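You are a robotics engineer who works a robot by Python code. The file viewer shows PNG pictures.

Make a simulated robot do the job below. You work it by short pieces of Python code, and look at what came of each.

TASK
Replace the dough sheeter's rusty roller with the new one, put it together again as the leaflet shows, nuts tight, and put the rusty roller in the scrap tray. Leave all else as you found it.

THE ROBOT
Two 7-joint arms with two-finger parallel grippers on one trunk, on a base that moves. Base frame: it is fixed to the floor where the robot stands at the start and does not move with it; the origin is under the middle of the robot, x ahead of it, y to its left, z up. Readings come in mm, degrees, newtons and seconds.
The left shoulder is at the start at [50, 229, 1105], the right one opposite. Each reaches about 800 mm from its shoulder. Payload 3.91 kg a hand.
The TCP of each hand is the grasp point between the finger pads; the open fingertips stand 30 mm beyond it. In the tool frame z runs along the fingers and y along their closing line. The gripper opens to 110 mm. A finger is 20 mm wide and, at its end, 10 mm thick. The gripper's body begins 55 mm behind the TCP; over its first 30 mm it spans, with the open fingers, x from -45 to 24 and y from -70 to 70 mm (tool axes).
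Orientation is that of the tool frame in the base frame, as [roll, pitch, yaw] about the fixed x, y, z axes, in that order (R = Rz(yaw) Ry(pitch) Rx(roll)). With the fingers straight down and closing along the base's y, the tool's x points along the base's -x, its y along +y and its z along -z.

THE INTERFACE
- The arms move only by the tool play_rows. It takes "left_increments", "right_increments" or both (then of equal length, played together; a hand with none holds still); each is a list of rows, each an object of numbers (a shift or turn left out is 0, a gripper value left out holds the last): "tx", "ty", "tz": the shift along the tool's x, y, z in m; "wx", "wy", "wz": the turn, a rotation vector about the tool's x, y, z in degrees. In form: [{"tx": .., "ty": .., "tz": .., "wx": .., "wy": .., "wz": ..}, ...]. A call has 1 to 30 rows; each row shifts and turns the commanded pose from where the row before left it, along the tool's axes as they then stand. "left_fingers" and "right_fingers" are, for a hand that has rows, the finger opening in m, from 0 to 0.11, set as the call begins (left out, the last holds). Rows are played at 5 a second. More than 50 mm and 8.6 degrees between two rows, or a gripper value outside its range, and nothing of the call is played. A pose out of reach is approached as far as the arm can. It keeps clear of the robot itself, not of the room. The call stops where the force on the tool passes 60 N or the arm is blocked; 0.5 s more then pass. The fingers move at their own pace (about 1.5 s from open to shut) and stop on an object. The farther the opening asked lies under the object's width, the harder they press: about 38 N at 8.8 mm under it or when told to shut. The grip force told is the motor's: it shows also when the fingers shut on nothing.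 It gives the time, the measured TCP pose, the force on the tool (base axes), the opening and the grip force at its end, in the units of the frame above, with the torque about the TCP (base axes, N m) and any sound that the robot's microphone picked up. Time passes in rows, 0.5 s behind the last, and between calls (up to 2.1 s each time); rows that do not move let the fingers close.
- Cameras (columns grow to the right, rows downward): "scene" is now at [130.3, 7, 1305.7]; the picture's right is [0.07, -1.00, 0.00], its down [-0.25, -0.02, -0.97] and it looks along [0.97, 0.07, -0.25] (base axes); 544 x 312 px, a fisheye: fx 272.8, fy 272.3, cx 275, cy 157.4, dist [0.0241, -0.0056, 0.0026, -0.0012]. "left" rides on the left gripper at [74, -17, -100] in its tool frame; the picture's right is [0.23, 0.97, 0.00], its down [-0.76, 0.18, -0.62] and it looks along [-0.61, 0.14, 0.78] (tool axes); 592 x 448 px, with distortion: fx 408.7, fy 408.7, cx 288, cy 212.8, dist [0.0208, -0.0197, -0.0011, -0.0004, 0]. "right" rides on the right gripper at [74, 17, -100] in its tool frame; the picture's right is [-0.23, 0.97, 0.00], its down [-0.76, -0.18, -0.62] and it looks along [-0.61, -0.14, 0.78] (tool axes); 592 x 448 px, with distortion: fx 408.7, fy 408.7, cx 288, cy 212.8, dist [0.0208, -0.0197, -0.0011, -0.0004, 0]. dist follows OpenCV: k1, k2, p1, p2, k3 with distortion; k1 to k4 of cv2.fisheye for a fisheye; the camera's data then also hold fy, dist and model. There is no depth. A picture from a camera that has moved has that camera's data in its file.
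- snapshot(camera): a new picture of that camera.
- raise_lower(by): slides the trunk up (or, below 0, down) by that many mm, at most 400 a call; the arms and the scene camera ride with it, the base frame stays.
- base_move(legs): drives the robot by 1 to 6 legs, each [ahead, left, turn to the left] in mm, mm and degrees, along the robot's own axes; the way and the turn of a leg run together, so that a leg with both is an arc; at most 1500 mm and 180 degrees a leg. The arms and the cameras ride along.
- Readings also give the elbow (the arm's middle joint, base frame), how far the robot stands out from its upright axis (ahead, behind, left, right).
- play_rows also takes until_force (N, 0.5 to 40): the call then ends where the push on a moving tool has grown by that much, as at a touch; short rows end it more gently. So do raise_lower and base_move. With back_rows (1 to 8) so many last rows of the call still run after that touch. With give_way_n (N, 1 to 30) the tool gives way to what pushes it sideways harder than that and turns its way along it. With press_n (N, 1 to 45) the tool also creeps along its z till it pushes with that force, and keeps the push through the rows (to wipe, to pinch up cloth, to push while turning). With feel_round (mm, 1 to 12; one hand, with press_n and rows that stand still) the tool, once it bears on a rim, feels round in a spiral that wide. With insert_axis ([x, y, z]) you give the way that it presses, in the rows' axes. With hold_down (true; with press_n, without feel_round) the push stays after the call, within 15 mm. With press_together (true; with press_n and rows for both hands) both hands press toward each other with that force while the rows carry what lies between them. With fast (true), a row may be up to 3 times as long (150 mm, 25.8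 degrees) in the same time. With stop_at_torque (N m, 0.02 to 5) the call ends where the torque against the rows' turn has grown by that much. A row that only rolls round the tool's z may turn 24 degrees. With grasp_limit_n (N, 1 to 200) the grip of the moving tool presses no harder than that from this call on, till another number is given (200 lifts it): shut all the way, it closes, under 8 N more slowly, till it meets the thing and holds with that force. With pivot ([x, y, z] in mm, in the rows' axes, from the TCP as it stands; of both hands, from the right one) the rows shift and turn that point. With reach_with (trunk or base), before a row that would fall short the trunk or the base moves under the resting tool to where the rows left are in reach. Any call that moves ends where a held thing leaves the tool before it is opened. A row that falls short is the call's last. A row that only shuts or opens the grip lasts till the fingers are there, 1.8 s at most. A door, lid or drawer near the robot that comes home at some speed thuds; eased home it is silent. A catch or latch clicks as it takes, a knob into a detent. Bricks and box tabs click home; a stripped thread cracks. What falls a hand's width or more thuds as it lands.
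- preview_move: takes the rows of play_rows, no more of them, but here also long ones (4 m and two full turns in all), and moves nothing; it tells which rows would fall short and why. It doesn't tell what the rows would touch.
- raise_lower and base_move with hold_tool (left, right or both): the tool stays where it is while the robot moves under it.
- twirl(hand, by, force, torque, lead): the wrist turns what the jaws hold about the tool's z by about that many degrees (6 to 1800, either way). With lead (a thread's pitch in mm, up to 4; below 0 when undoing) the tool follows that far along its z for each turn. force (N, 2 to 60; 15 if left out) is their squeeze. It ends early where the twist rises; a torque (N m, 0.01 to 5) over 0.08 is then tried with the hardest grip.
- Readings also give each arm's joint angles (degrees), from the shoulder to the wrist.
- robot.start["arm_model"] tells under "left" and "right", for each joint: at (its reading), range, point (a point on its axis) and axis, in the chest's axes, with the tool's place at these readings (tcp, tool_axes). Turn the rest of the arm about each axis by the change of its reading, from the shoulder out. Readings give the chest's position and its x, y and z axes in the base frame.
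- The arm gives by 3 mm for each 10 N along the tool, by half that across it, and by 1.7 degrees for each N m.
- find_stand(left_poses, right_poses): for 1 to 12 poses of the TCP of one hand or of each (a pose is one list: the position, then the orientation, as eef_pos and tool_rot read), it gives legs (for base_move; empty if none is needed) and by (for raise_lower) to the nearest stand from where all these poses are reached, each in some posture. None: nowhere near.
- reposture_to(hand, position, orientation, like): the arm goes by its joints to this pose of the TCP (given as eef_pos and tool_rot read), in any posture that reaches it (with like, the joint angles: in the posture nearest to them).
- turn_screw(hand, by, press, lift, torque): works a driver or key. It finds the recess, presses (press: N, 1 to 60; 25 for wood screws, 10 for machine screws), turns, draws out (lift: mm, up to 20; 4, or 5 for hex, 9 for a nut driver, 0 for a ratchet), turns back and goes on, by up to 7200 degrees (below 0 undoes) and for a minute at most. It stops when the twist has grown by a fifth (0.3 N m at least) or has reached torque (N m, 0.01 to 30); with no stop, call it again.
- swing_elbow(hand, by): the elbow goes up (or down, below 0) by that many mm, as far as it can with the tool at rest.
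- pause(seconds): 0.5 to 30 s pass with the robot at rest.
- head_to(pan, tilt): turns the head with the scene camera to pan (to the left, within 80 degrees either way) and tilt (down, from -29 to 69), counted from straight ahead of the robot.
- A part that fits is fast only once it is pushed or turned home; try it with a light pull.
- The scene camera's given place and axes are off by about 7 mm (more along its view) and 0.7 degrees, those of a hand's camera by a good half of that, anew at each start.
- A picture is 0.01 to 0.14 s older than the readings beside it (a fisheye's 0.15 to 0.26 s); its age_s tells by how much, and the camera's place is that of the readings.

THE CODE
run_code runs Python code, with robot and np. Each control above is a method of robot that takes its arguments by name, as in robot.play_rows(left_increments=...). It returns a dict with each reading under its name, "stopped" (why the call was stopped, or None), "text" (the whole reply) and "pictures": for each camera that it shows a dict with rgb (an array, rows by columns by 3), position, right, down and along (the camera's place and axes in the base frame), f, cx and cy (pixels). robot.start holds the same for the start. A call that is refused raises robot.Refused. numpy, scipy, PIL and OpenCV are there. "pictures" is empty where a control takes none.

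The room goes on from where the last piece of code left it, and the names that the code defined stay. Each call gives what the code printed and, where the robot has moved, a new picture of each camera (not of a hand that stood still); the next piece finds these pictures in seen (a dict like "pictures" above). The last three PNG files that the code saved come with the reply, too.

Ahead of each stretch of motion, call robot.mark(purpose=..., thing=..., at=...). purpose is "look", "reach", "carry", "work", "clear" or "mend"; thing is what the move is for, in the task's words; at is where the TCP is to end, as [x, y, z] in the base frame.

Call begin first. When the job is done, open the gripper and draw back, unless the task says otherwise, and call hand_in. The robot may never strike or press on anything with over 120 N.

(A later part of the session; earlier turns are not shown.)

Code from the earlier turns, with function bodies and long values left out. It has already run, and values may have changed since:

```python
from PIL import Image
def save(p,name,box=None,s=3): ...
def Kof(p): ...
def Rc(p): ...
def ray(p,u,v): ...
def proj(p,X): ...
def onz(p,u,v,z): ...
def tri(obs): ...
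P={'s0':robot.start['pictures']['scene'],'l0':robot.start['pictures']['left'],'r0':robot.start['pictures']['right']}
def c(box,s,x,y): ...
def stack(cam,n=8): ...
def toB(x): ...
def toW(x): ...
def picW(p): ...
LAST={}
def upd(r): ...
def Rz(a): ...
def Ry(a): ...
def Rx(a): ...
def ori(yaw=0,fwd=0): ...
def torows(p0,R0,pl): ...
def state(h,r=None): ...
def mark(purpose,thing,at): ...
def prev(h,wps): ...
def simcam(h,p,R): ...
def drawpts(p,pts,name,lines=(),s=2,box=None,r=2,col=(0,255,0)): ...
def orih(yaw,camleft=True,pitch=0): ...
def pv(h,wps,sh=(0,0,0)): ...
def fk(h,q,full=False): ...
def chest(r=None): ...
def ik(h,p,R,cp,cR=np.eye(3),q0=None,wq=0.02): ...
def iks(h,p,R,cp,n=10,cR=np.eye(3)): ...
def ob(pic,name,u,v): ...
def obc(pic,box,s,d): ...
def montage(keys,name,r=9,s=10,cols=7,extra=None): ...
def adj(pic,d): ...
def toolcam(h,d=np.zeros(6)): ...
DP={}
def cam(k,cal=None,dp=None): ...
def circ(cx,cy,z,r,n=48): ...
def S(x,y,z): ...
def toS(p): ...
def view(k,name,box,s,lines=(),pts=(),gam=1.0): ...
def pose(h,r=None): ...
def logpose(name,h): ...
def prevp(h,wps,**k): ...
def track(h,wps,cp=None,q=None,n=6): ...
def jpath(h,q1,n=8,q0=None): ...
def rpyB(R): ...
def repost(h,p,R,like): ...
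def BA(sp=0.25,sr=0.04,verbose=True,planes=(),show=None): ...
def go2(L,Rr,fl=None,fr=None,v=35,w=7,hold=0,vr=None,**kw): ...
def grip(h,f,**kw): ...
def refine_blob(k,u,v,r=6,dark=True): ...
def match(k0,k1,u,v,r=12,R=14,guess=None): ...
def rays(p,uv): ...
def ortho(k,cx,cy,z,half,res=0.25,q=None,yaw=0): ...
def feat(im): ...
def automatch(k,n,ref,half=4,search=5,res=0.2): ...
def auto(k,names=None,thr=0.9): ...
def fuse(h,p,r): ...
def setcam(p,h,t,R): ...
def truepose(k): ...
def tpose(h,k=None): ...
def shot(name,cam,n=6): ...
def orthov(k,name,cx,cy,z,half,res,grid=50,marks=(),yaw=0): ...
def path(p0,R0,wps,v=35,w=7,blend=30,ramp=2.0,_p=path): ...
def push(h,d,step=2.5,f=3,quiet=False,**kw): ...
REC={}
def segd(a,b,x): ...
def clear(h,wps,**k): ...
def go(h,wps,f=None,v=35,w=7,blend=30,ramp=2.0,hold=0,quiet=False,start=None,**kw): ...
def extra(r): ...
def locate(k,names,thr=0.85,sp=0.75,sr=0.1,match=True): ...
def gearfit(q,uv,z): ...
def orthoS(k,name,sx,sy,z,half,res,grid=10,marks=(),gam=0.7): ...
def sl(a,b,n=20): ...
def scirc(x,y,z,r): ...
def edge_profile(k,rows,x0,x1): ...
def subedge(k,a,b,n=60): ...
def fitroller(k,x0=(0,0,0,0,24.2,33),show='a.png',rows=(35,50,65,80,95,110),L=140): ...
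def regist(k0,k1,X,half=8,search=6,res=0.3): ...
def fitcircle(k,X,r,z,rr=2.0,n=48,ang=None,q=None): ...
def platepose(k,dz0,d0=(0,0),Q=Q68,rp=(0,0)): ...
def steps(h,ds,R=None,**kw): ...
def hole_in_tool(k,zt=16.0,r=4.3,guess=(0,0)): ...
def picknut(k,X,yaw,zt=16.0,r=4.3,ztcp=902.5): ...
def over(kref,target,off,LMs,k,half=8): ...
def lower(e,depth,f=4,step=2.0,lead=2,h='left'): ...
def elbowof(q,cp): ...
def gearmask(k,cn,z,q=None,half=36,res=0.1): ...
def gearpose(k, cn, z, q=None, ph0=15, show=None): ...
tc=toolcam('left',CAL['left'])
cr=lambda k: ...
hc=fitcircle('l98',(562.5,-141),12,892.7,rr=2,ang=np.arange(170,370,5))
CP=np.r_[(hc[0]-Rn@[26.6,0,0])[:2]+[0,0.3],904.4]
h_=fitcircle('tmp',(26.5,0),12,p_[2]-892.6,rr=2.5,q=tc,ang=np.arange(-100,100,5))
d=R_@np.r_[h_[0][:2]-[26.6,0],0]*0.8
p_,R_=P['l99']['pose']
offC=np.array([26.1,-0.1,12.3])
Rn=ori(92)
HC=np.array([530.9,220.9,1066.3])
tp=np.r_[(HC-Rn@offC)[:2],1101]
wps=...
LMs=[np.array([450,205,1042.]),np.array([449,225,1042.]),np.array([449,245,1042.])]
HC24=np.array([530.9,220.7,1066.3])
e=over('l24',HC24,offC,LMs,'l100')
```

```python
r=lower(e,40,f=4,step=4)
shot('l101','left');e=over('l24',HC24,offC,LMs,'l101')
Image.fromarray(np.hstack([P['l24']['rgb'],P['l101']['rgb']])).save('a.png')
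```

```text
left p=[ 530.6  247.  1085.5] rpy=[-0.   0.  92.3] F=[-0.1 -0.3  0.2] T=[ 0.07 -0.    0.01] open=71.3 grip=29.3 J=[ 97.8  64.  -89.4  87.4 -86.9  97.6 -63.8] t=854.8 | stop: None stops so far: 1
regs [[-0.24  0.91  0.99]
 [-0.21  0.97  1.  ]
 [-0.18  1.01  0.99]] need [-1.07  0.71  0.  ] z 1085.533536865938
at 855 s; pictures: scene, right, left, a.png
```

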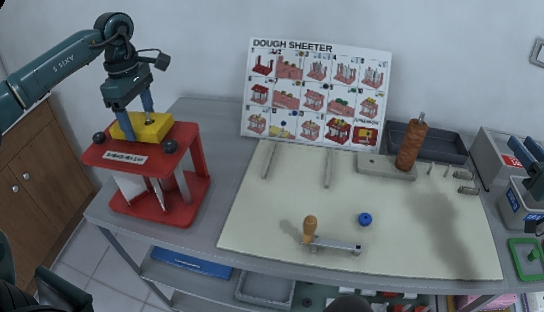

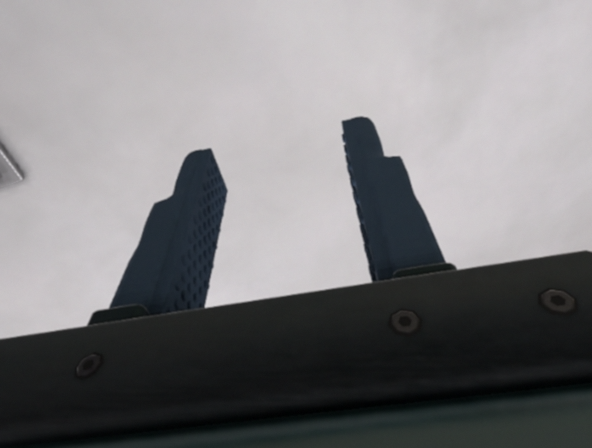

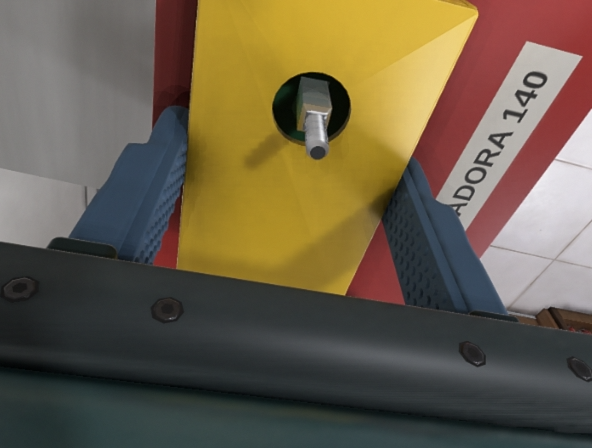

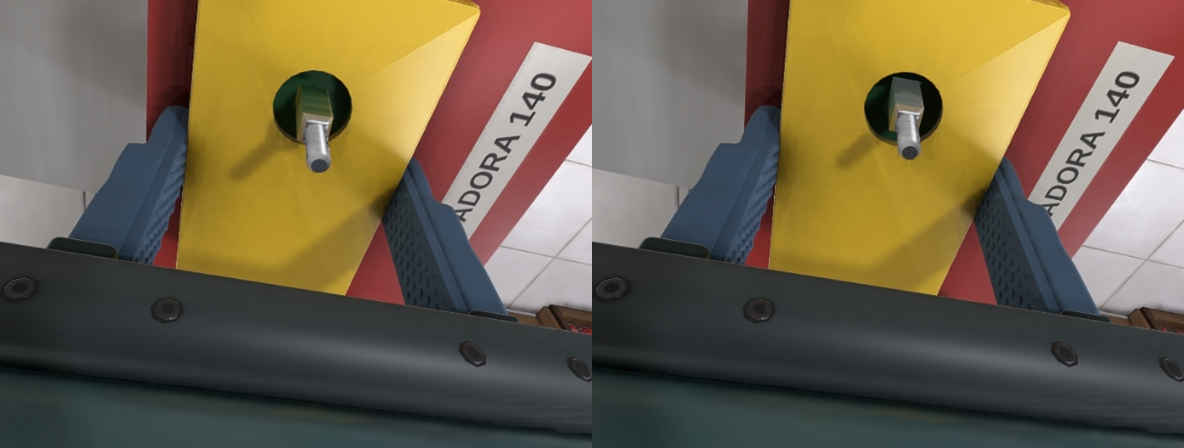

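```python
mark('work','yellow cover',np.r_[tp[:2],1078])
r=lower(e,14,f=18,step=1.2)
print(r['text'])
shot('l102','left');e=over('l24',HC24,offC,LMs,'l102')
Image.fromarray(np.hstack([P['l24']['rgb'],P['l102']['rgb']])).save('a.png')
```

```text
left p=[ 528.9  247.4 1078.6] rpy=[ 0.1 -0.  92.3] F=[ 3.4  1.6 15.6] T=[-0.05  0.41 -0.06] open=71.3 grip=29.4 J=[ 96.9  64.1 -89.4  87.4 -87.2  96.9 -64. ] t=857.7 | stop: None heard: snap | stops so far: 1
clock: 857.7
left_eef_pos: [711.6, -23.3, 1078.8]
left_tool_rot: [179.9, 0.0, -59.6]
left_wrist_force: [2.3, 3.0, 15.6]
left_ft_torque: [-0.24, 0.34, -0.06]
left_opening: 71.3
left_grip_force: 29.4
left_joint angles: [96.9, 64.1, -89.4, 87.4, -87.2, 96.9, -64.0]
left_elbow: [417.8, -62.4, 1232.9]
right_eef_pos: [1078.0, -700.5, 1135.6]
right_tool_rot: [36.1, 89.7, 79.4]
right_wrist_force: [1.2, -0.3, -1.4]
right_ft_torque: [0.01, -0.02, 0.02]
right_opening: 46.1
right_grip_force: 0.1
right_joint angles: [55.3, 96.2, -73.7, 122.6, -60.2, -21.3, 145.2]
right_elbow: [762.8, -1059.2, 1225.0]
left joints allow a turn about the tool's z of: [100.0, -230.0]
trunk travel left (down, up): [-434.0, 69.0]
robot x, y, heading: [473.9, -604.4, 28.1]
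stands out: [540.0, 295.0, 556.0, 601.0]
chest position: [473.7, -601.7, 1212.1]
chest axes: [[0.8833, 0.4689, 0.0006], [-0.4689, 0.8833, 0.0009], [-0.0001, -0.0011, 1.0]]
head pan, tilt: [12.1, 41.9]
heard: snap
stops so far: 1
regs [[-1.03  0.88  0.98]
 [-0.99  0.81  0.99]
 [-0.95  0.76  0.99]] need [-0.1   0.17  0.  ] z 1078.647938805395
at 858 s; pictures: scene, left, a.png
```

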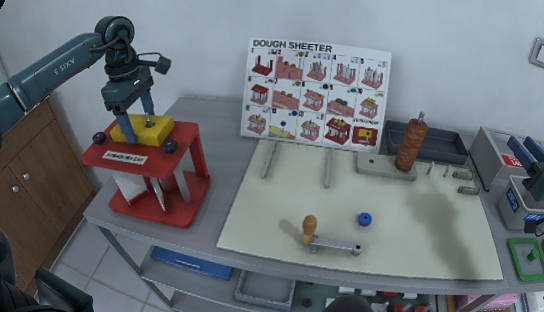

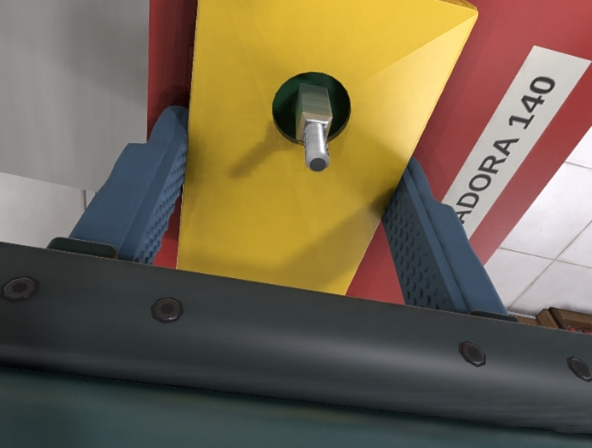

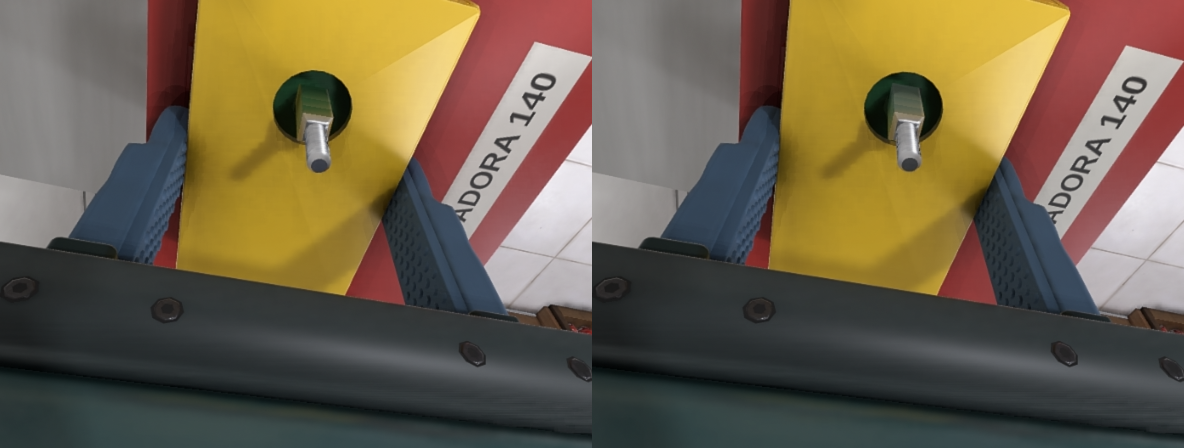

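```python
r=steps('left',[(0,0,2.2),(0,0,4.4),(0,0,6.2),(0,0,6.2),(0,0,6.2)])
Fz=LAST['left_wrist_force'][2]
d=np.clip((Fz+3)*0.35,0.3,2.5)
r=steps('left',[(0,0,d/2),(0,0,d),(0,0,d),(0,0,d),(0,0,d)])
```

```text
left p=[ 528.9  247.4 1078.6] rpy=[ 0.1 -0.  92.3] F=[ 2.9 -1.9  1.3] T=[ 0.19  0.12 -0.01] open=71.3 grip=29.5 J=[ 97.   64.2 -89.3  87.7 -87.2  97.  -63.8] t=858.8 | stop: None stops so far: 1
left p=[ 528.9  247.4 1078.6] rpy=[ 0.1 -0.  92.3] F=[ 4.1 -0.7  0.1] T=[0.02 0.12 0.03] open=71.3 grip=28.7 J=[ 97.   64.2 -89.3  87.8 -87.3  97.  -63.8] t=859.9 | stop: None stops so far: 1
at 860 s; pictures: scene, right
```

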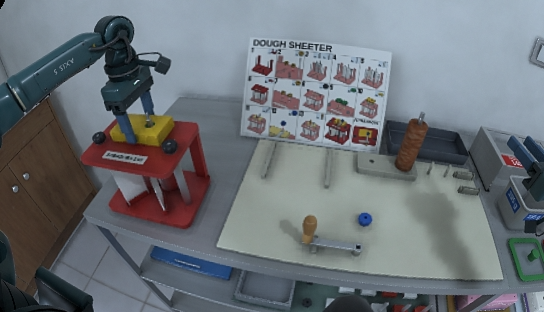

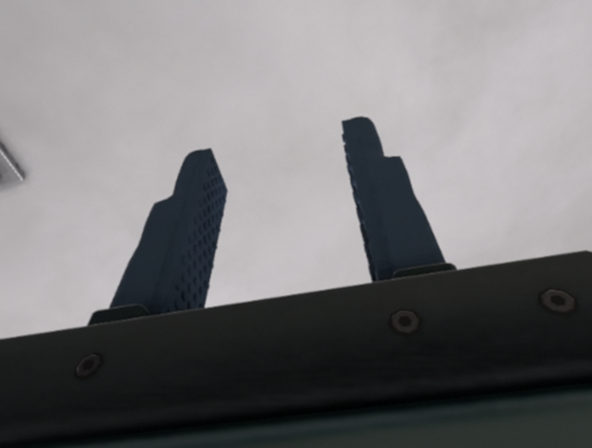

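```python
r=steps('left',[(0,0,0.8),(0,0,1.6),(0,0,1.6),(0,0,1.6),(0,0,1.6)])
shot('l103','left');print([regist('l102','l103',X,8,5,0.25) for X in LMs],P['l103']['pose'][0],P['l102']['pose'][0])
Image.fromarray(np.hstack([P['l102']['rgb'],P['l103']['rgb']])).save('a.png')
```

```text
left p=[ 528.9  247.4 1078.6] rpy=[ 0.1 -0.  92.3] F=[ 4.6 -1.9 -3. ] T=[0.01 0.04 0.03] open=71.3 grip=29.8 J=[ 97.   64.2 -89.3  87.8 -87.2  97.1 -63.7] t=861.0 | stop: None stops so far: 1
[array([0., 0., 1.]), array([0., 0., 1.]), array([0., 0., 1.])] [ 528.9  247.4 1078.6] [ 528.9  247.4 1078.6]
at 861 s; pictures: scene, a.png
```

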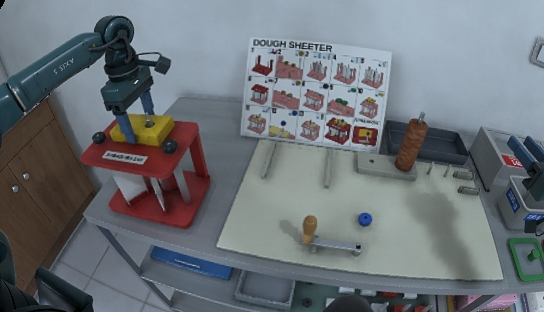

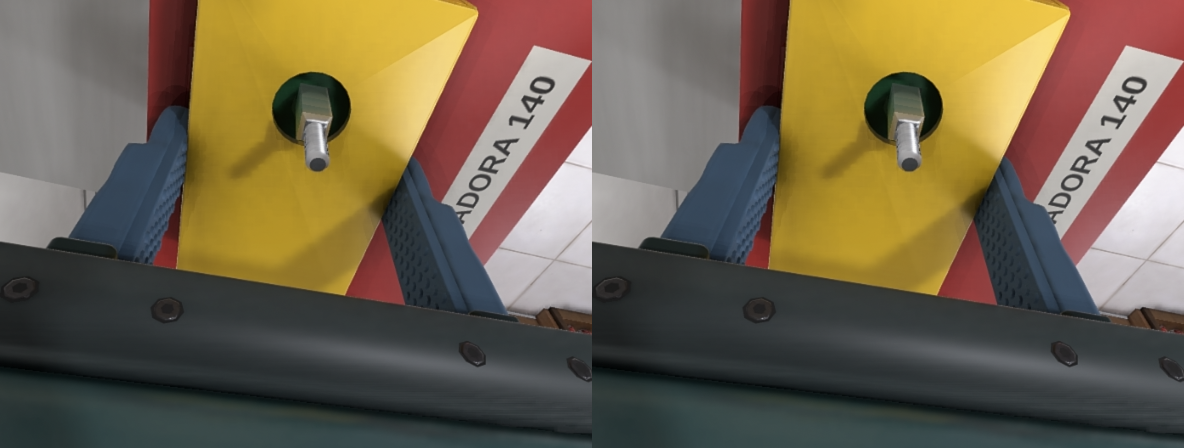

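```python
KP=REC['crank_park'][0].copy()
p_,R_=pose('left')
mark('clear','yellow cover',p_+[0,0,60])
grip('left',86)
wps=[(p_+[0,0,75],R_),(np.array([505,110,1165.]),ori(91)),(np.array([458,-150,1090.]),ori(90)),(KP+[0,0,120],ori(90)),(KP+[0,0,32],ori(90))]
if clear('left',wps+[(KP,ori(90))])>78:
    mark('reach','crank',KP)
    go('left',wps[:1]+[(p_+[-4,-25,84],R_)],ramp=2) if False else None
    p0,R0=pose('left');rows=torows(p0,R0,path(p0,R0,wps))
    zs=np.cumsum([-x.get('tz',0)*1000 for x in rows]);print(len(rows),zs[:6])
orthov('l103','a.png',530.5,220.5,1081,12,0.04,grid=5)
Image.fromarray(np.hstack([P['l19']['rgb'],P['l22']['rgb']])).save('b.png')
```

```text
left p=[ 529.   247.3 1078.5] rpy=[ 0.1 -0.  92.3] F=[-0.3 -0.4  0.1] T=[ 0.03  0.02 -0.03] open=86.5 grip=0.0 J=[ 96.9  64.1 -89.3  87.6 -87.3  97.1 -63.8] t=862.5 | stop: None | stops so far: 1
clear {'stud': 204, 'nutR': 177, 'plateFR': 168, 'plateBR': 234, 'nutL': 232} err 0.0 [  89.9    5.1 -109.9   90.   -90.1   70.1   -5.1]
21 [ 8.5 34.1 64.2 77.2 80.1 82.8]
at 862 s; pictures: scene, right, left, a.png, b.png
```

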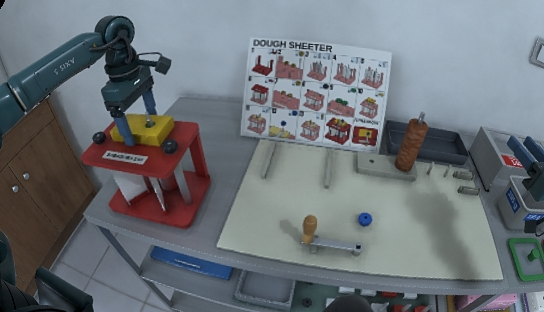

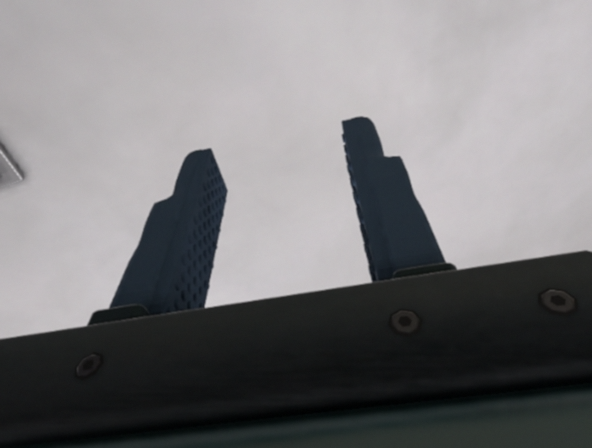

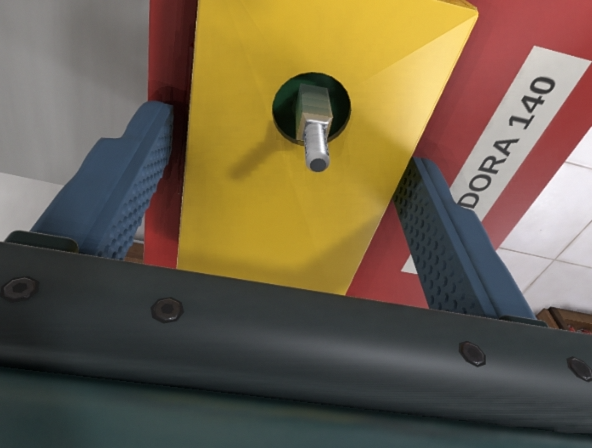

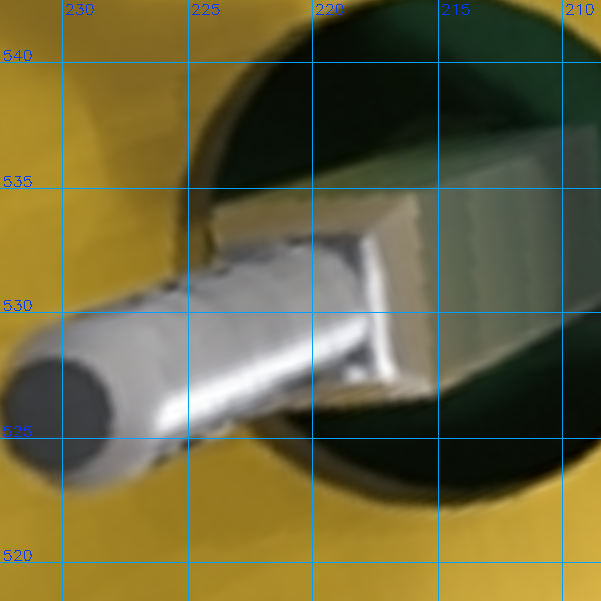

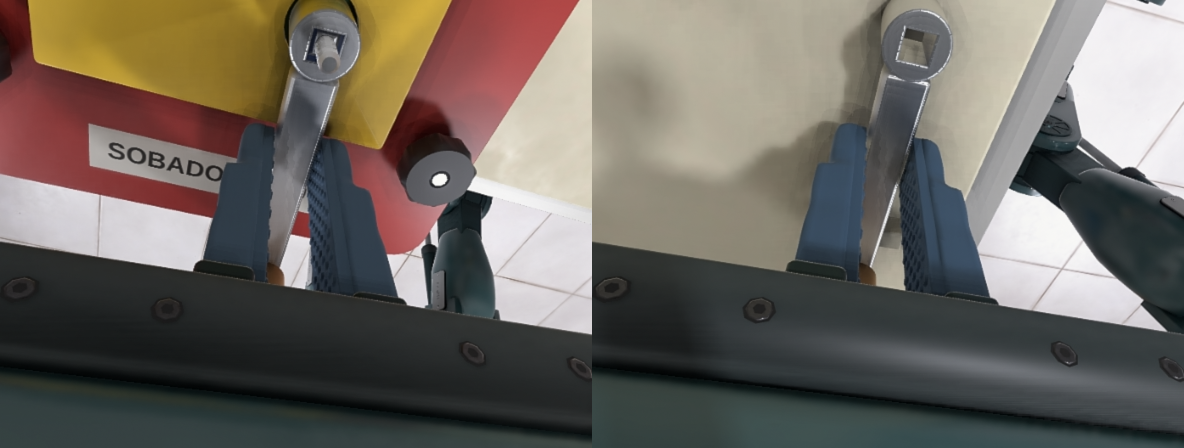

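```python
go('left',wps[:-1]+[(KP+[0,0,45],ori(90))])
shot('l104','left');print(P['l104']['pose'][0])
orthov('l104','a.png',451,-205,891,(30,50),0.1,grid=10)
for k in ('l22','l104'): print(k,gearpose(k,(451.6,-235),891.5,ph0=0))
print(gearpose('l22',(43,0),19,q=tc,ph0=0),fitcircle('l22',(43,0),10,19,q=tc,rr=1.5))
```

```text
left p=[ 450.3 -190.1  958.2] rpy=[ 0.1  0.1 89.9] F=[ 0.6 -0.6 -0.8] T=[-0.02 -0.01  0.  ] open=86.5 grip=0.1 J=[ 87.    8.2 -98.5  92.7 -93.3  81.2  -5. ] t=867.1 | stop: None | stops so far: 1
[ 450.3 -190.1  958.2]
l22 (array([ 451.8, -233.6,  891.5]), np.float64(1.1000496073022512), np.float64(4.898639920587785), np.float64(0.060013154290356585))
code88:6: RuntimeWarning: invalid value encountered in scalar divide
  g=np.abs(np.diff(pr,axis=0)).sum(1);i=np.argmax(g);lo,hi=max(i-6,0),min(i+7,len(g));w=g[lo:hi]**2;j=(w*np.arange(lo,hi)).sum()/w.sum()+0.5
Traceback (most recent call last):
  File "code153", line 4, in <module>
    for k in ('l22','l104'): print(k,gearpose(k,(451.6,-235),891.5,ph0=0))
                                     ~~~~~~~~^^^^^^^^^^^^^^^^^^^^^^^^^^^^
  File "code131", line 20, in gearpose
    s=least_squares(f,np.r_[cn,ph,hw],loss='cauchy');cn=s.x[:2];ph=s.x[2];hw=s.x[3]
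ValueError: Residuals are not finite in the initial point.
at 867 s; pictures: scene, left, a.png
```

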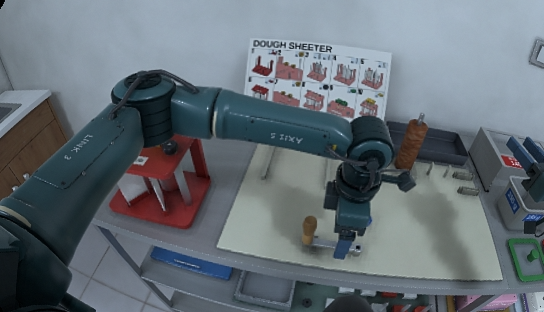

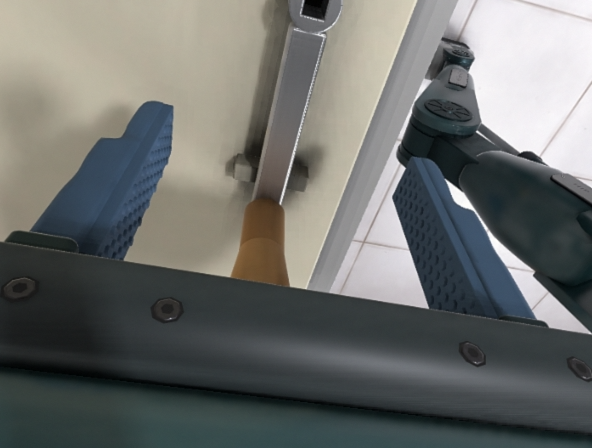

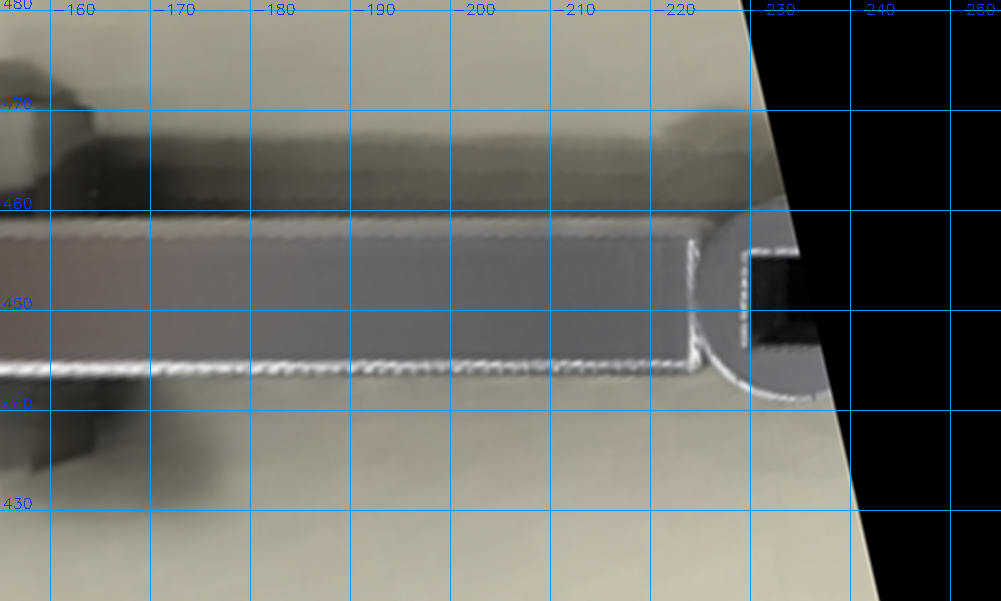

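```python
KP=np.array([451.4,-191.8,912.8])
go('left',[(KP,ori(90.2))],f=32,v=12,start=P['l104']['pose'])
shot('tmp','left');p_,R_=P['tmp']['pose']
def hubfit(k,z): 
    a=fitcircle(k,(43,0),10,z,q=tc,rr=1.3,ang=np.r_[np.arange(-110,110,5)]);return a
print(hubfit('l22',19.5),hubfit('l19',19.5));h_=hubfit('tmp',19.5);print(h_)
Image.fromarray(np.hstack([P['l22']['rgb'],P['tmp']['rgb']])).save('a.png')
```

```text
left p=[ 451.5 -192.3  914.7] rpy=[ 0.1  0.1 89.8] F=[ 0.4 -0.3  0.7] T=[ 0.01 -0.    0.02] open=32.1 grip=0.1 J=[  82.9    7.  -101.6   89.8  -97.1   77.5   -5.8] t=868.7 | stop: None | stops so far: 1
(array([42.7, -0.5, 19.5]), np.float64(9.946845186642413), np.float64(0.09861301140348022)) (array([42.6, -0.3, 19.5]), np.float64(10.185139616831135), np.float64(0.11078018275830281))
(array([43.3, -0.9, 19.5]), np.float64(9.6018469521758), np.float64(0.09203034984023528))
at 869 s; pictures: scene, left, a.png
```

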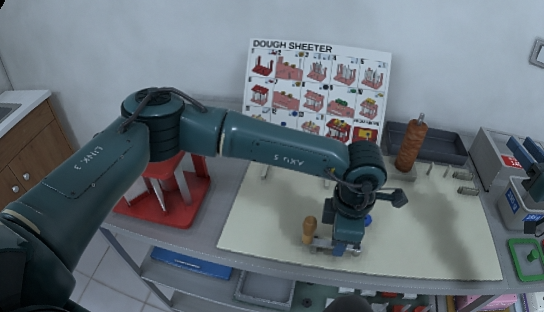

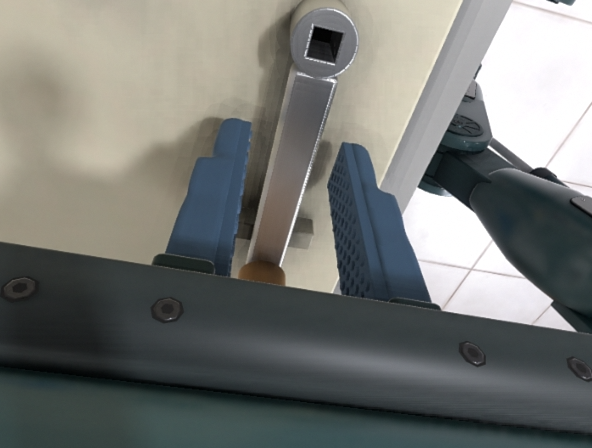

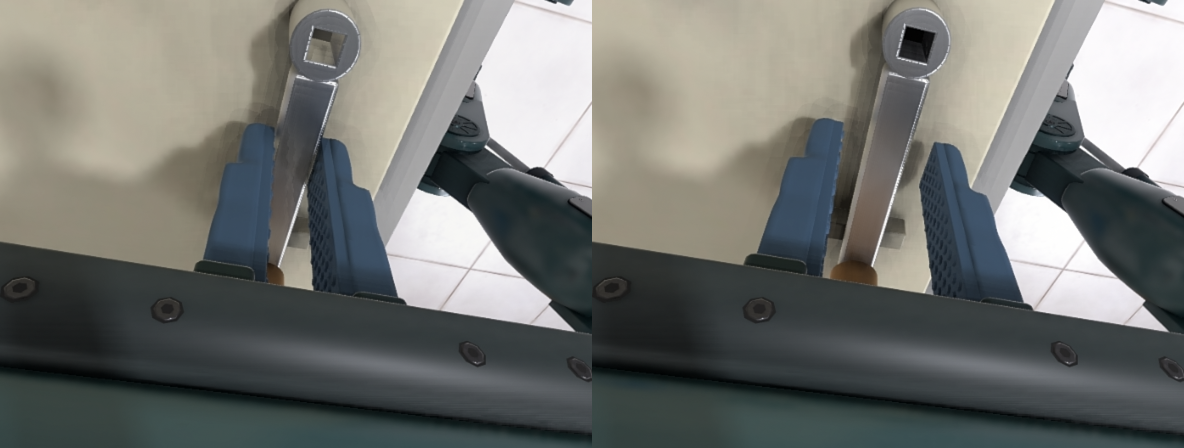

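```python
go('left',[p_+[0,0,-2.0]],f=0,hold=6,start=(p_,R_))
shot('l105','left');p_,R_=P['l105']['pose']
for z_ in (19.5,20.5,21.5): print(hubfit('l105',z_),gearpose('l105',(43,0),z_,q=tc,ph0=0))
print(gearpose('l22',(43,0),19.5,q=tc,ph0=0))
cr=lambda k:np.array(Image.fromarray(P[k]['rgb']).crop((230,0,400,200)).resize((510,600),Image.LANCZOS))
Image.fromarray(np.hstack([cr('l22'),cr('l105')])).save('a.png')
```

```text
left p=[ 451.5 -191.7  913.6] rpy=[-0.4 -0.1 90.2] F=[ 0.9 -0.   1.1] T=[ 0.01 -0.09  0.  ] open=15.6 grip=37.7 J=[  82.8    7.  -101.8   90.1  -97.6   77.4   -4.9] t=870.2 | stop: None | stops so far: 1
(array([43.2, -1.3, 19.5]), np.float64(9.715136498853484), np.float64(0.07110842704509324)) (array([43.4, -0.9, 19.5]), np.float64(-0.032066970643942476), np.float64(4.374019423387151), np.float64(0.02367445468897289))
(array([43. , -1.2, 20.5]), np.float64(9.788566499225606), np.float64(0.07295485722417716)) (array([43.1, -0.7, 20.5]), np.float64(-0.026049956282508478), np.float64(4.407838756026858), np.float64(0.0269943222813791))
(array([42.7, -1. , 21.5]), np.float64(9.870282217014736), np.float64(0.07331412933993953)) (array([42.8, -0.6, 21.5]), np.float64(-0.017774049772608592), np.float64(4.442637930896837), np.float64(0.030458181096830295))
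(array([42.5,  0.1, 19.5]), np.float64(-2.0386917482722855), np.float64(4.861252226007458), np.float64(0.10192730396559879))
at 870 s; pictures: scene, left, a.png
```

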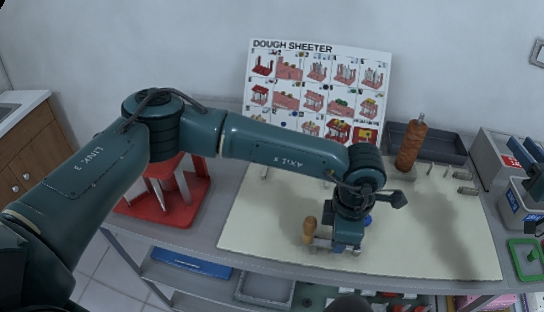

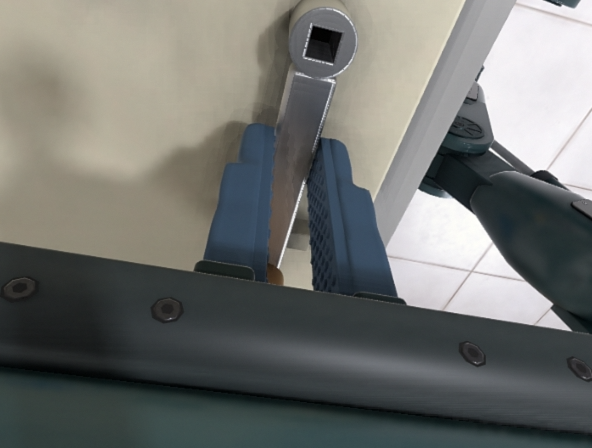

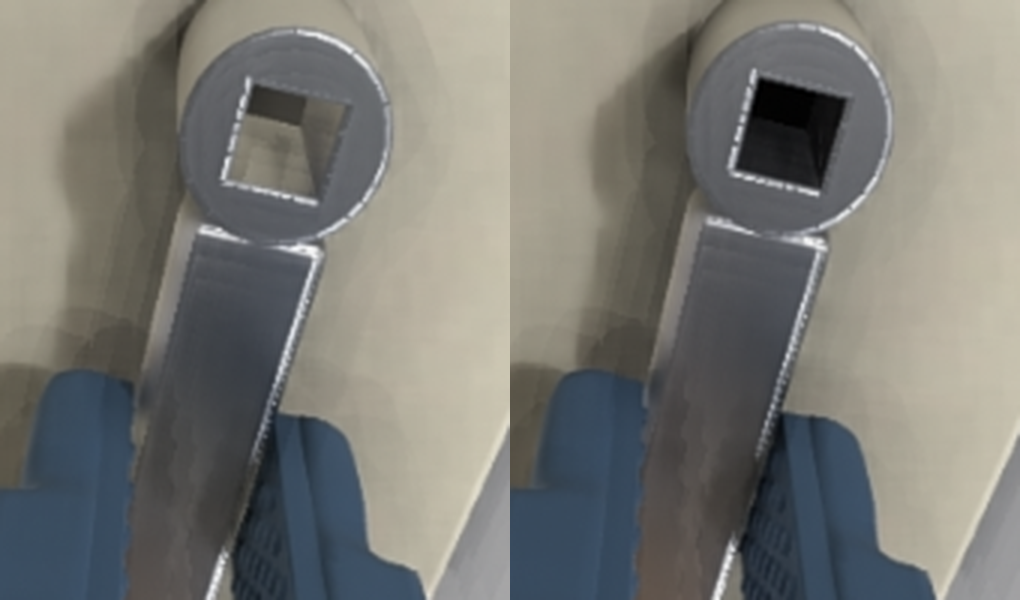

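```python
cr=lambda k,b,s:np.array(Image.fromarray(P[k]['rgb']).crop(b).resize(((b[2]-b[0])*s,(b[3]-b[1])*s),Image.LANCZOS))
b=(250,200,330,300)
Image.fromarray(np.hstack([cr(k,b,5) for k in('l19','l22','l105')])).save('a.png')
b=(280,0,370,100)
Image.fromarray(np.hstack([cr(k,b,5) for k in('l19','l22','l105')])).save('b.png')
for k in ['l21','l22','l105']: print(k,P[k]['pose'][0])
# side view of the crank from the picture taken at the second nut
orthov('l81','c.png',451,-230,891,(25,45),0.1,grid=10)
print(fitcircle('l81',(451.4,-234.4),10,891.3,rr=1.3),fitcircle('l76',(451.4,-234.4),10,891.3,rr=1.3,ang=np.arange(0,180,5)))
for z_ in (889,891,893): print(z_,gearpose('l81',(451.4,-234.4),z_,ph0=0),gearpose('l105',(451.4,-234.4),z_,ph0=0))
```

```text
l21 [ 451.5 -190.   920.6]
l22 [ 451.6 -191.7  913.1]
l105 [ 451.5 -191.7  913.6]
(array([ 451.1, -235. ,  891.3]), np.float64(10.29679804581917), np.float64(0.17830869023964624)) (array([ 452. , -235.8,  891.3]), np.float64(10.021618364167628), np.float64(0.12568764298534596))
889 (array([ 450.2, -234.5,  889. ]), np.float64(0.4371570150396612), np.float64(4.592099718793869), np.float64(0.0344017935101979)) (array([ 452. , -233.7,  889. ]), np.float64(0.09611724621422388), np.float64(4.553429743074434), np.float64(0.026345455973701082))
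891 (array([ 451., -235.,  891.]), np.float64(0.4496090362922669), np.float64(4.528860581637159), np.float64(0.027428597874156413)) (array([ 452.3, -234.2,  891. ]), np.float64(0.2568762357587943), np.float64(4.482342710117373), np.float64(0.025837753611123837))
893 (array([ 451.8, -235.6,  893. ]), np.float64(0.5306723845233514), np.float64(4.459932162196864), np.float64(0.031233193674397253)) (array([ 452.5, -234.8,  893. ]), np.float64(0.27107566068097144), np.float64(4.412938451655792), np.float64(0.026726262691655123))
at 870 s; pictures: a.png, b.png, c.png
```

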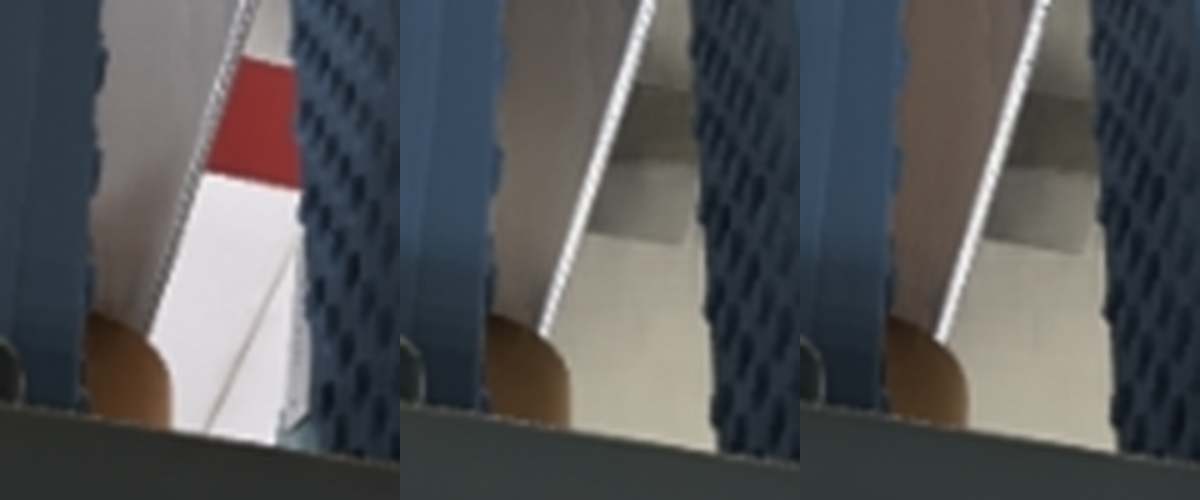

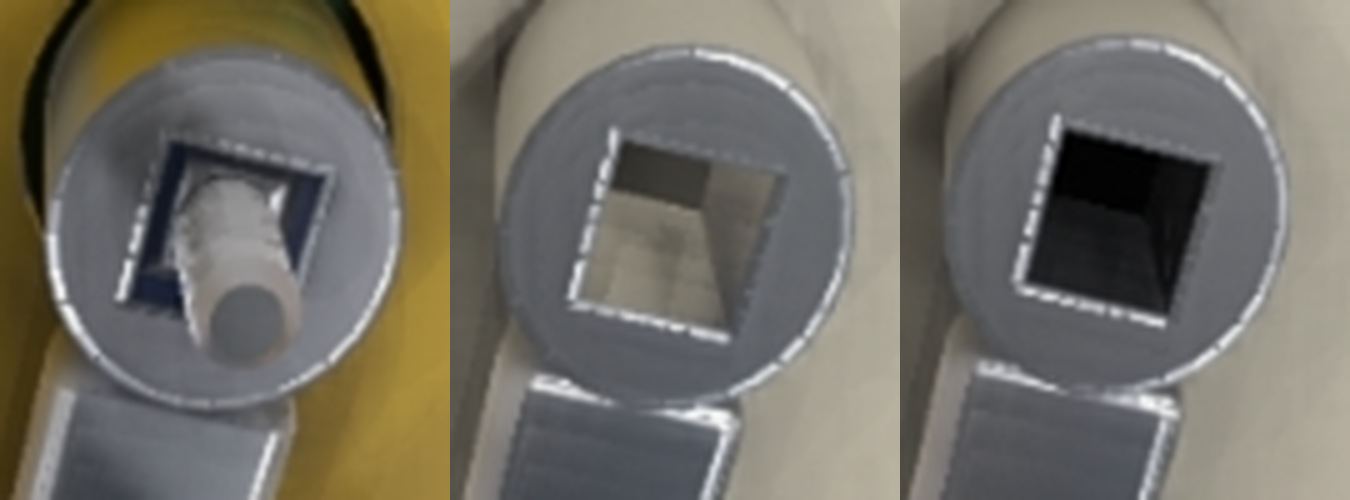

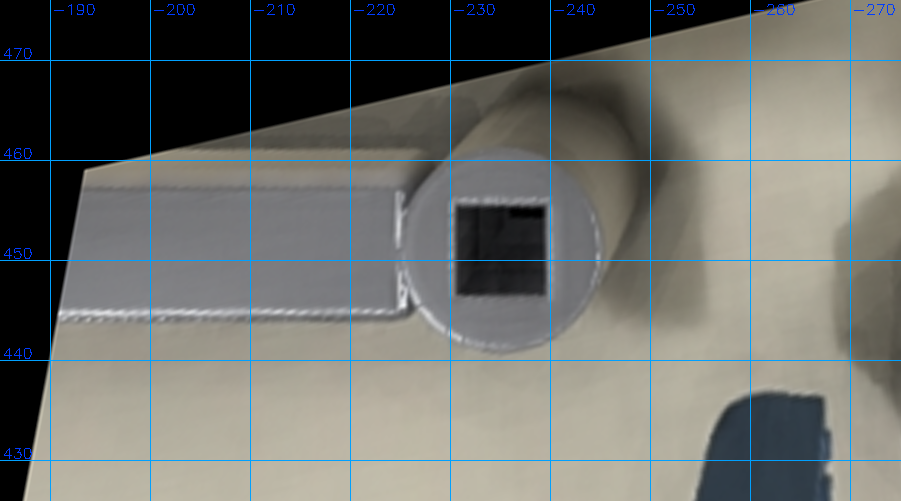

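```python
s103=fitcircle('l103',[530.2,220.6],2.3,1097.5,rr=0.7);d=regist('l92','l103',np.array([449,235,1042.]),8,5,0.25);print(s103,d,'in l92 frame',s103[0][:2]-d[:2])
st92=np.r_[s103[0][:2]-d[:2],1097.5]
th=1.7;Rk=lambda yaw:ori(yaw)@Ry(th)
offK=np.array([41.9,-0.45,44.8]);Rn=Rk(185.5)
print(Rn@np.array([-np.sin(np.radians(th)),0,np.cos(np.radians(th))]))
tp=np.r_[st92[:2],1104]-Rn@offK;print(tp)
p_,R_=P['l105']['pose']
wps=[(p_+[0,0,100],R_),(np.array([455,-100,1120.]),Rk(115)),(np.array([478,130,1172.]),Rk(170)),(tp+[0,0,22],Rn),(tp,Rn)]
if clear('left',wps)>78 and prevp('left',wps):
    mark('carry','crank',tp-[0,0,44])
    go('left',wps,start=(p_,R_),blend=20)
    shot('l106','left')
    LMs=[np.array([447.5,288,1042.]),np.array([448,272,1042.]),np.array([448.5,258,1042.])]
    print([regist('l92','l106',X,8,5,0.25) for X in LMs]);e=over('l92',st92,offK,LMs,'l106')
    print(hubfit('l106',22.3),gearpose('l106',(43,0),22.3,q=tc,ph0=0))
    b=(230,0,400,300);Image.fromarray(np.hstack([cr(k,b,3) for k in('l20','l106')])).save('a.png')
```

```text
(array([ 529.9,  220.9, 1097.5]), np.float64(1.9488980608726092), np.float64(0.035527806394706096)) [-1.4  0.9  1. ] in l92 frame [531.3 219.9]
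[-0.  0. -1.]
[ 488.3  215.3 1147.5]
clear {'stud': 195, 'nutR': 161, 'plateFR': 151, 'plateBR': 226, 'nutL': 271} err 0.0 [ 115.7   66.5 -100.1   98.7  -78.9  100.4   37.8]
20 every row is in reach
left p=[ 488.8  214.9 1147.4] rpy=[  -0.2    1.5 -174.6] F=[ 0.4  0.3 -1.7] T=[-0.02  0.    0.03] open=15.6 grip=37.9 J=[107.1  66.7 -89.3  98.6 -81.8 104.1  38.5] t=874.6 | stop: None | stops so far: 1
[array([-1.3,  1.5,  1. ]), array([-1.3,  1.4,  1. ]), array([-1.3,  1.3,  1. ])]
regs [[-1.34  1.51  0.99]
 [-1.33  1.4   0.97]
 [-1.31  1.3   0.99]] need [-1.66  1.77  0.  ] z 1147.4002757426988
(array([42.9, -0.5, 22.3]), np.float64(10.00763296123761), np.float64(0.0753012766039447)) (array([42.5, -0.5, 22.3]), np.float64(0.046816124825681635), np.float64(4.636247504762637), np.float64(0.074651044933284))
at 875 s; pictures: scene, left, a.png
```

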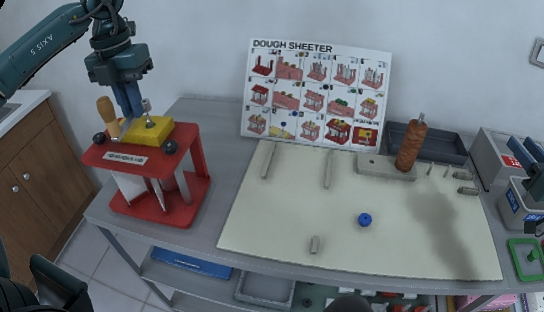

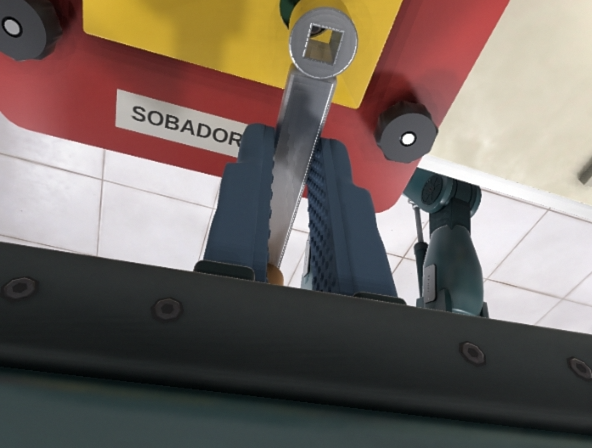

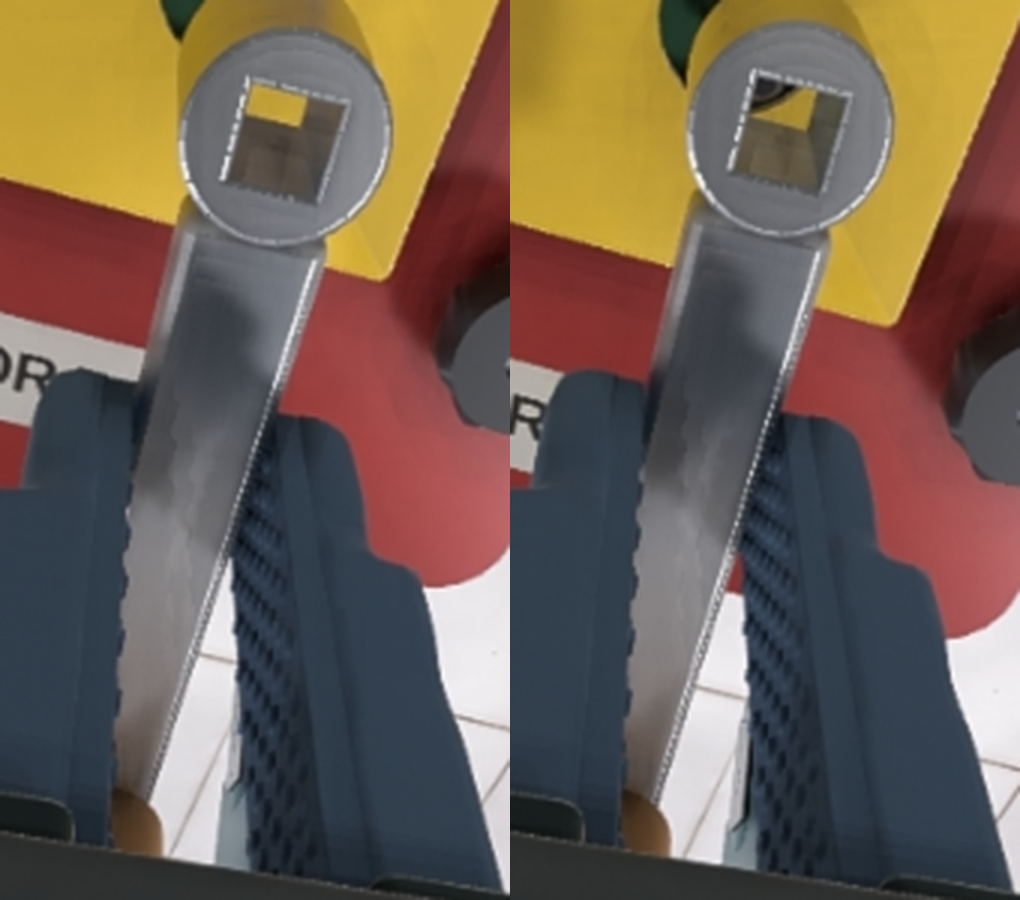

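```python
DP.pop('l19',None)
p19,R19=P['l19']['pose'];hub19=p19+R19@np.array([42.6,-0.2,19.5])
offK=np.array([42.0,-0.5,44.8])
e2=over('l19',hub19,offK,LMs,'l106');e1=over('l92',st92,offK,LMs,'l106')
e=(e1+e2)/2
r=lower(e,19,f=4,step=2.5)
shot('l107','left');over('l19',hub19,offK,LMs,'l107');over('l92',st92,offK,LMs,'l107')
b=(260,0,390,120);Image.fromarray(np.hstack([cr(k,b,5) for k in('l19','l107')])).save('a.png')
```

```text
regs [[-0.36  1.78  0.97]
 [-0.38  1.78  0.97]
 [-0.4   1.78  0.98]] need [-2.43  1.39  0.  ] z 1147.4002757426988
regs [[-1.34  1.51  0.99]
 [-1.33  1.4   0.97]
 [-1.31  1.3   0.99]] need [-1.75  1.71  0.  ] z 1147.4002757426988
left p=[ 486.   216.5 1126.3] rpy=[  -0.2    1.5 -174.6] F=[-0.1 -0.5 -2.5] T=[-0.01 -0.03  0.01] open=15.6 grip=38.3 J=[104.9  68.2 -89.9 100.7 -83.  101.5  38.7] t=876.7 | stop: None stops so far: 1
regs [[0.06 2.06 0.98]
 [0.06 2.11 0.98]
 [0.05 2.15 0.98]] need [0.71 0.12 0.  ] z 1126.2914121020635
regs [[-0.92  1.79  0.98]
 [-0.89  1.74  0.97]
 [-0.87  1.67  0.98]] need [1.39 0.45 0.  ] z 1126.2914121020635
at 877 s; pictures: scene, left, a.png
```

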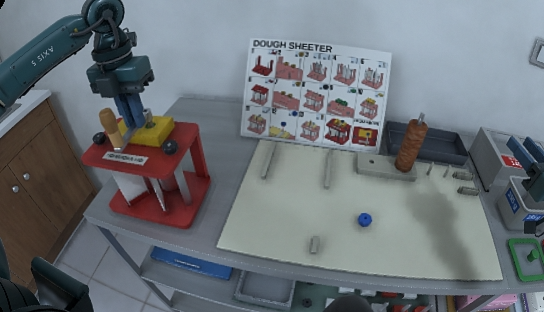

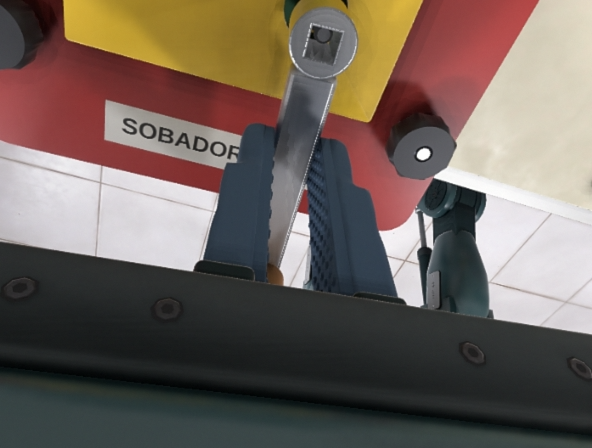

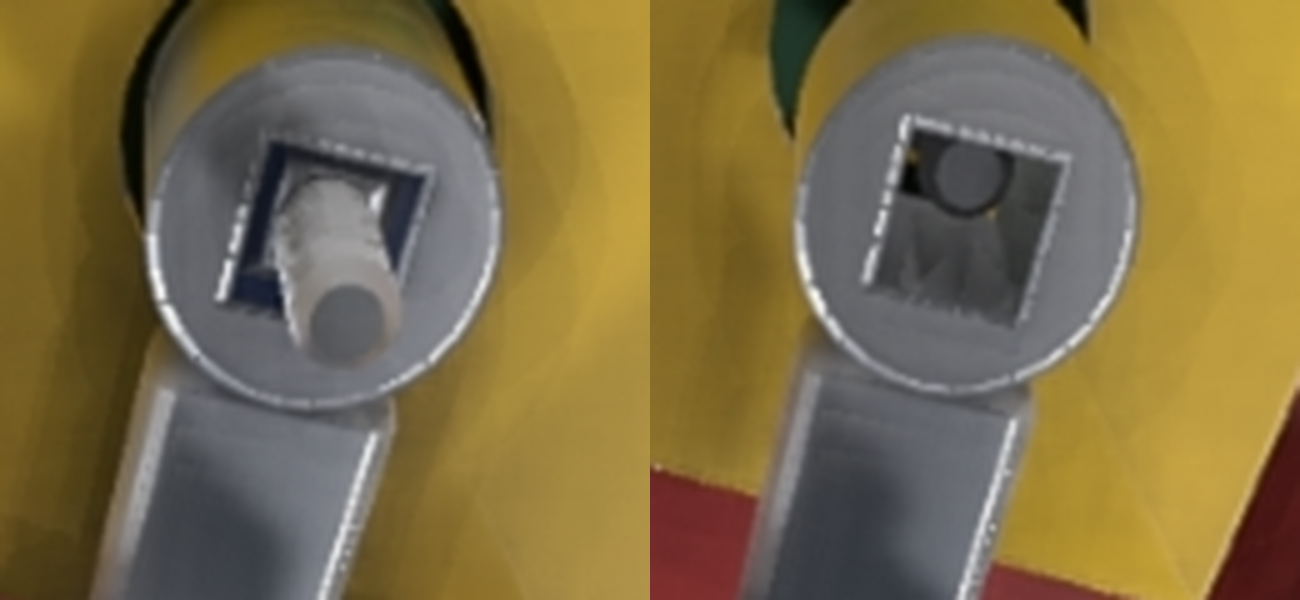

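```python
s_=fitcircle('l107',onz(cam('l107'),323.6,34.4,1097.5),2.0,1097.5,rr=0.6,ang=np.arange(60,300,6));p_,R_=P['l107']['pose']
ax=p_+R_@np.array([42.3,-0.5,30]);print(s_,ax);e=np.r_[(s_[0]-ax)[:2],0];print(e)
e=0.6*e+0.4*np.array([1.0,0.3,0])
r=lower(e,26,f=5,step=2.0)
shot('l108','left');over('l19',hub19,offK,LMs,'l108')
b=(260,0,390,120);Image.fromarray(np.hstack([cr(k,b,5) for k in('l19','l108')])).save('a.png')
```

```text
(array([ 530.2,  220.8, 1097.5]), np.float64(2.027136622644705), np.float64(0.046860869481027745)) [ 528.9  221.2 1097.4]
[ 1.3 -0.4  0. ]
left p=[ 488.   216.1 1105.6] rpy=[  -0.2    1.6 -174.6] F=[-0.2 -0.4 -1.8] T=[-0.04 -0.03  0.02] open=15.6 grip=38.1 J=[102.4  68.6 -90.5 101.4 -84.5  98.9  38.7] t=880.2 | stop: stopped in row 15 (left hand): the force on the tool changed by as much as was asked; the commanded pose now lies on the row's line, as far along as the tool got stops so far: 1
regs [[0.41 1.6  0.98]
 [0.4  1.66 0.98]
 [0.39 1.73 0.99]] need [-0.88  0.09  0.  ] z 1105.6255919279074
at 880 s; pictures: scene, left, a.png
```

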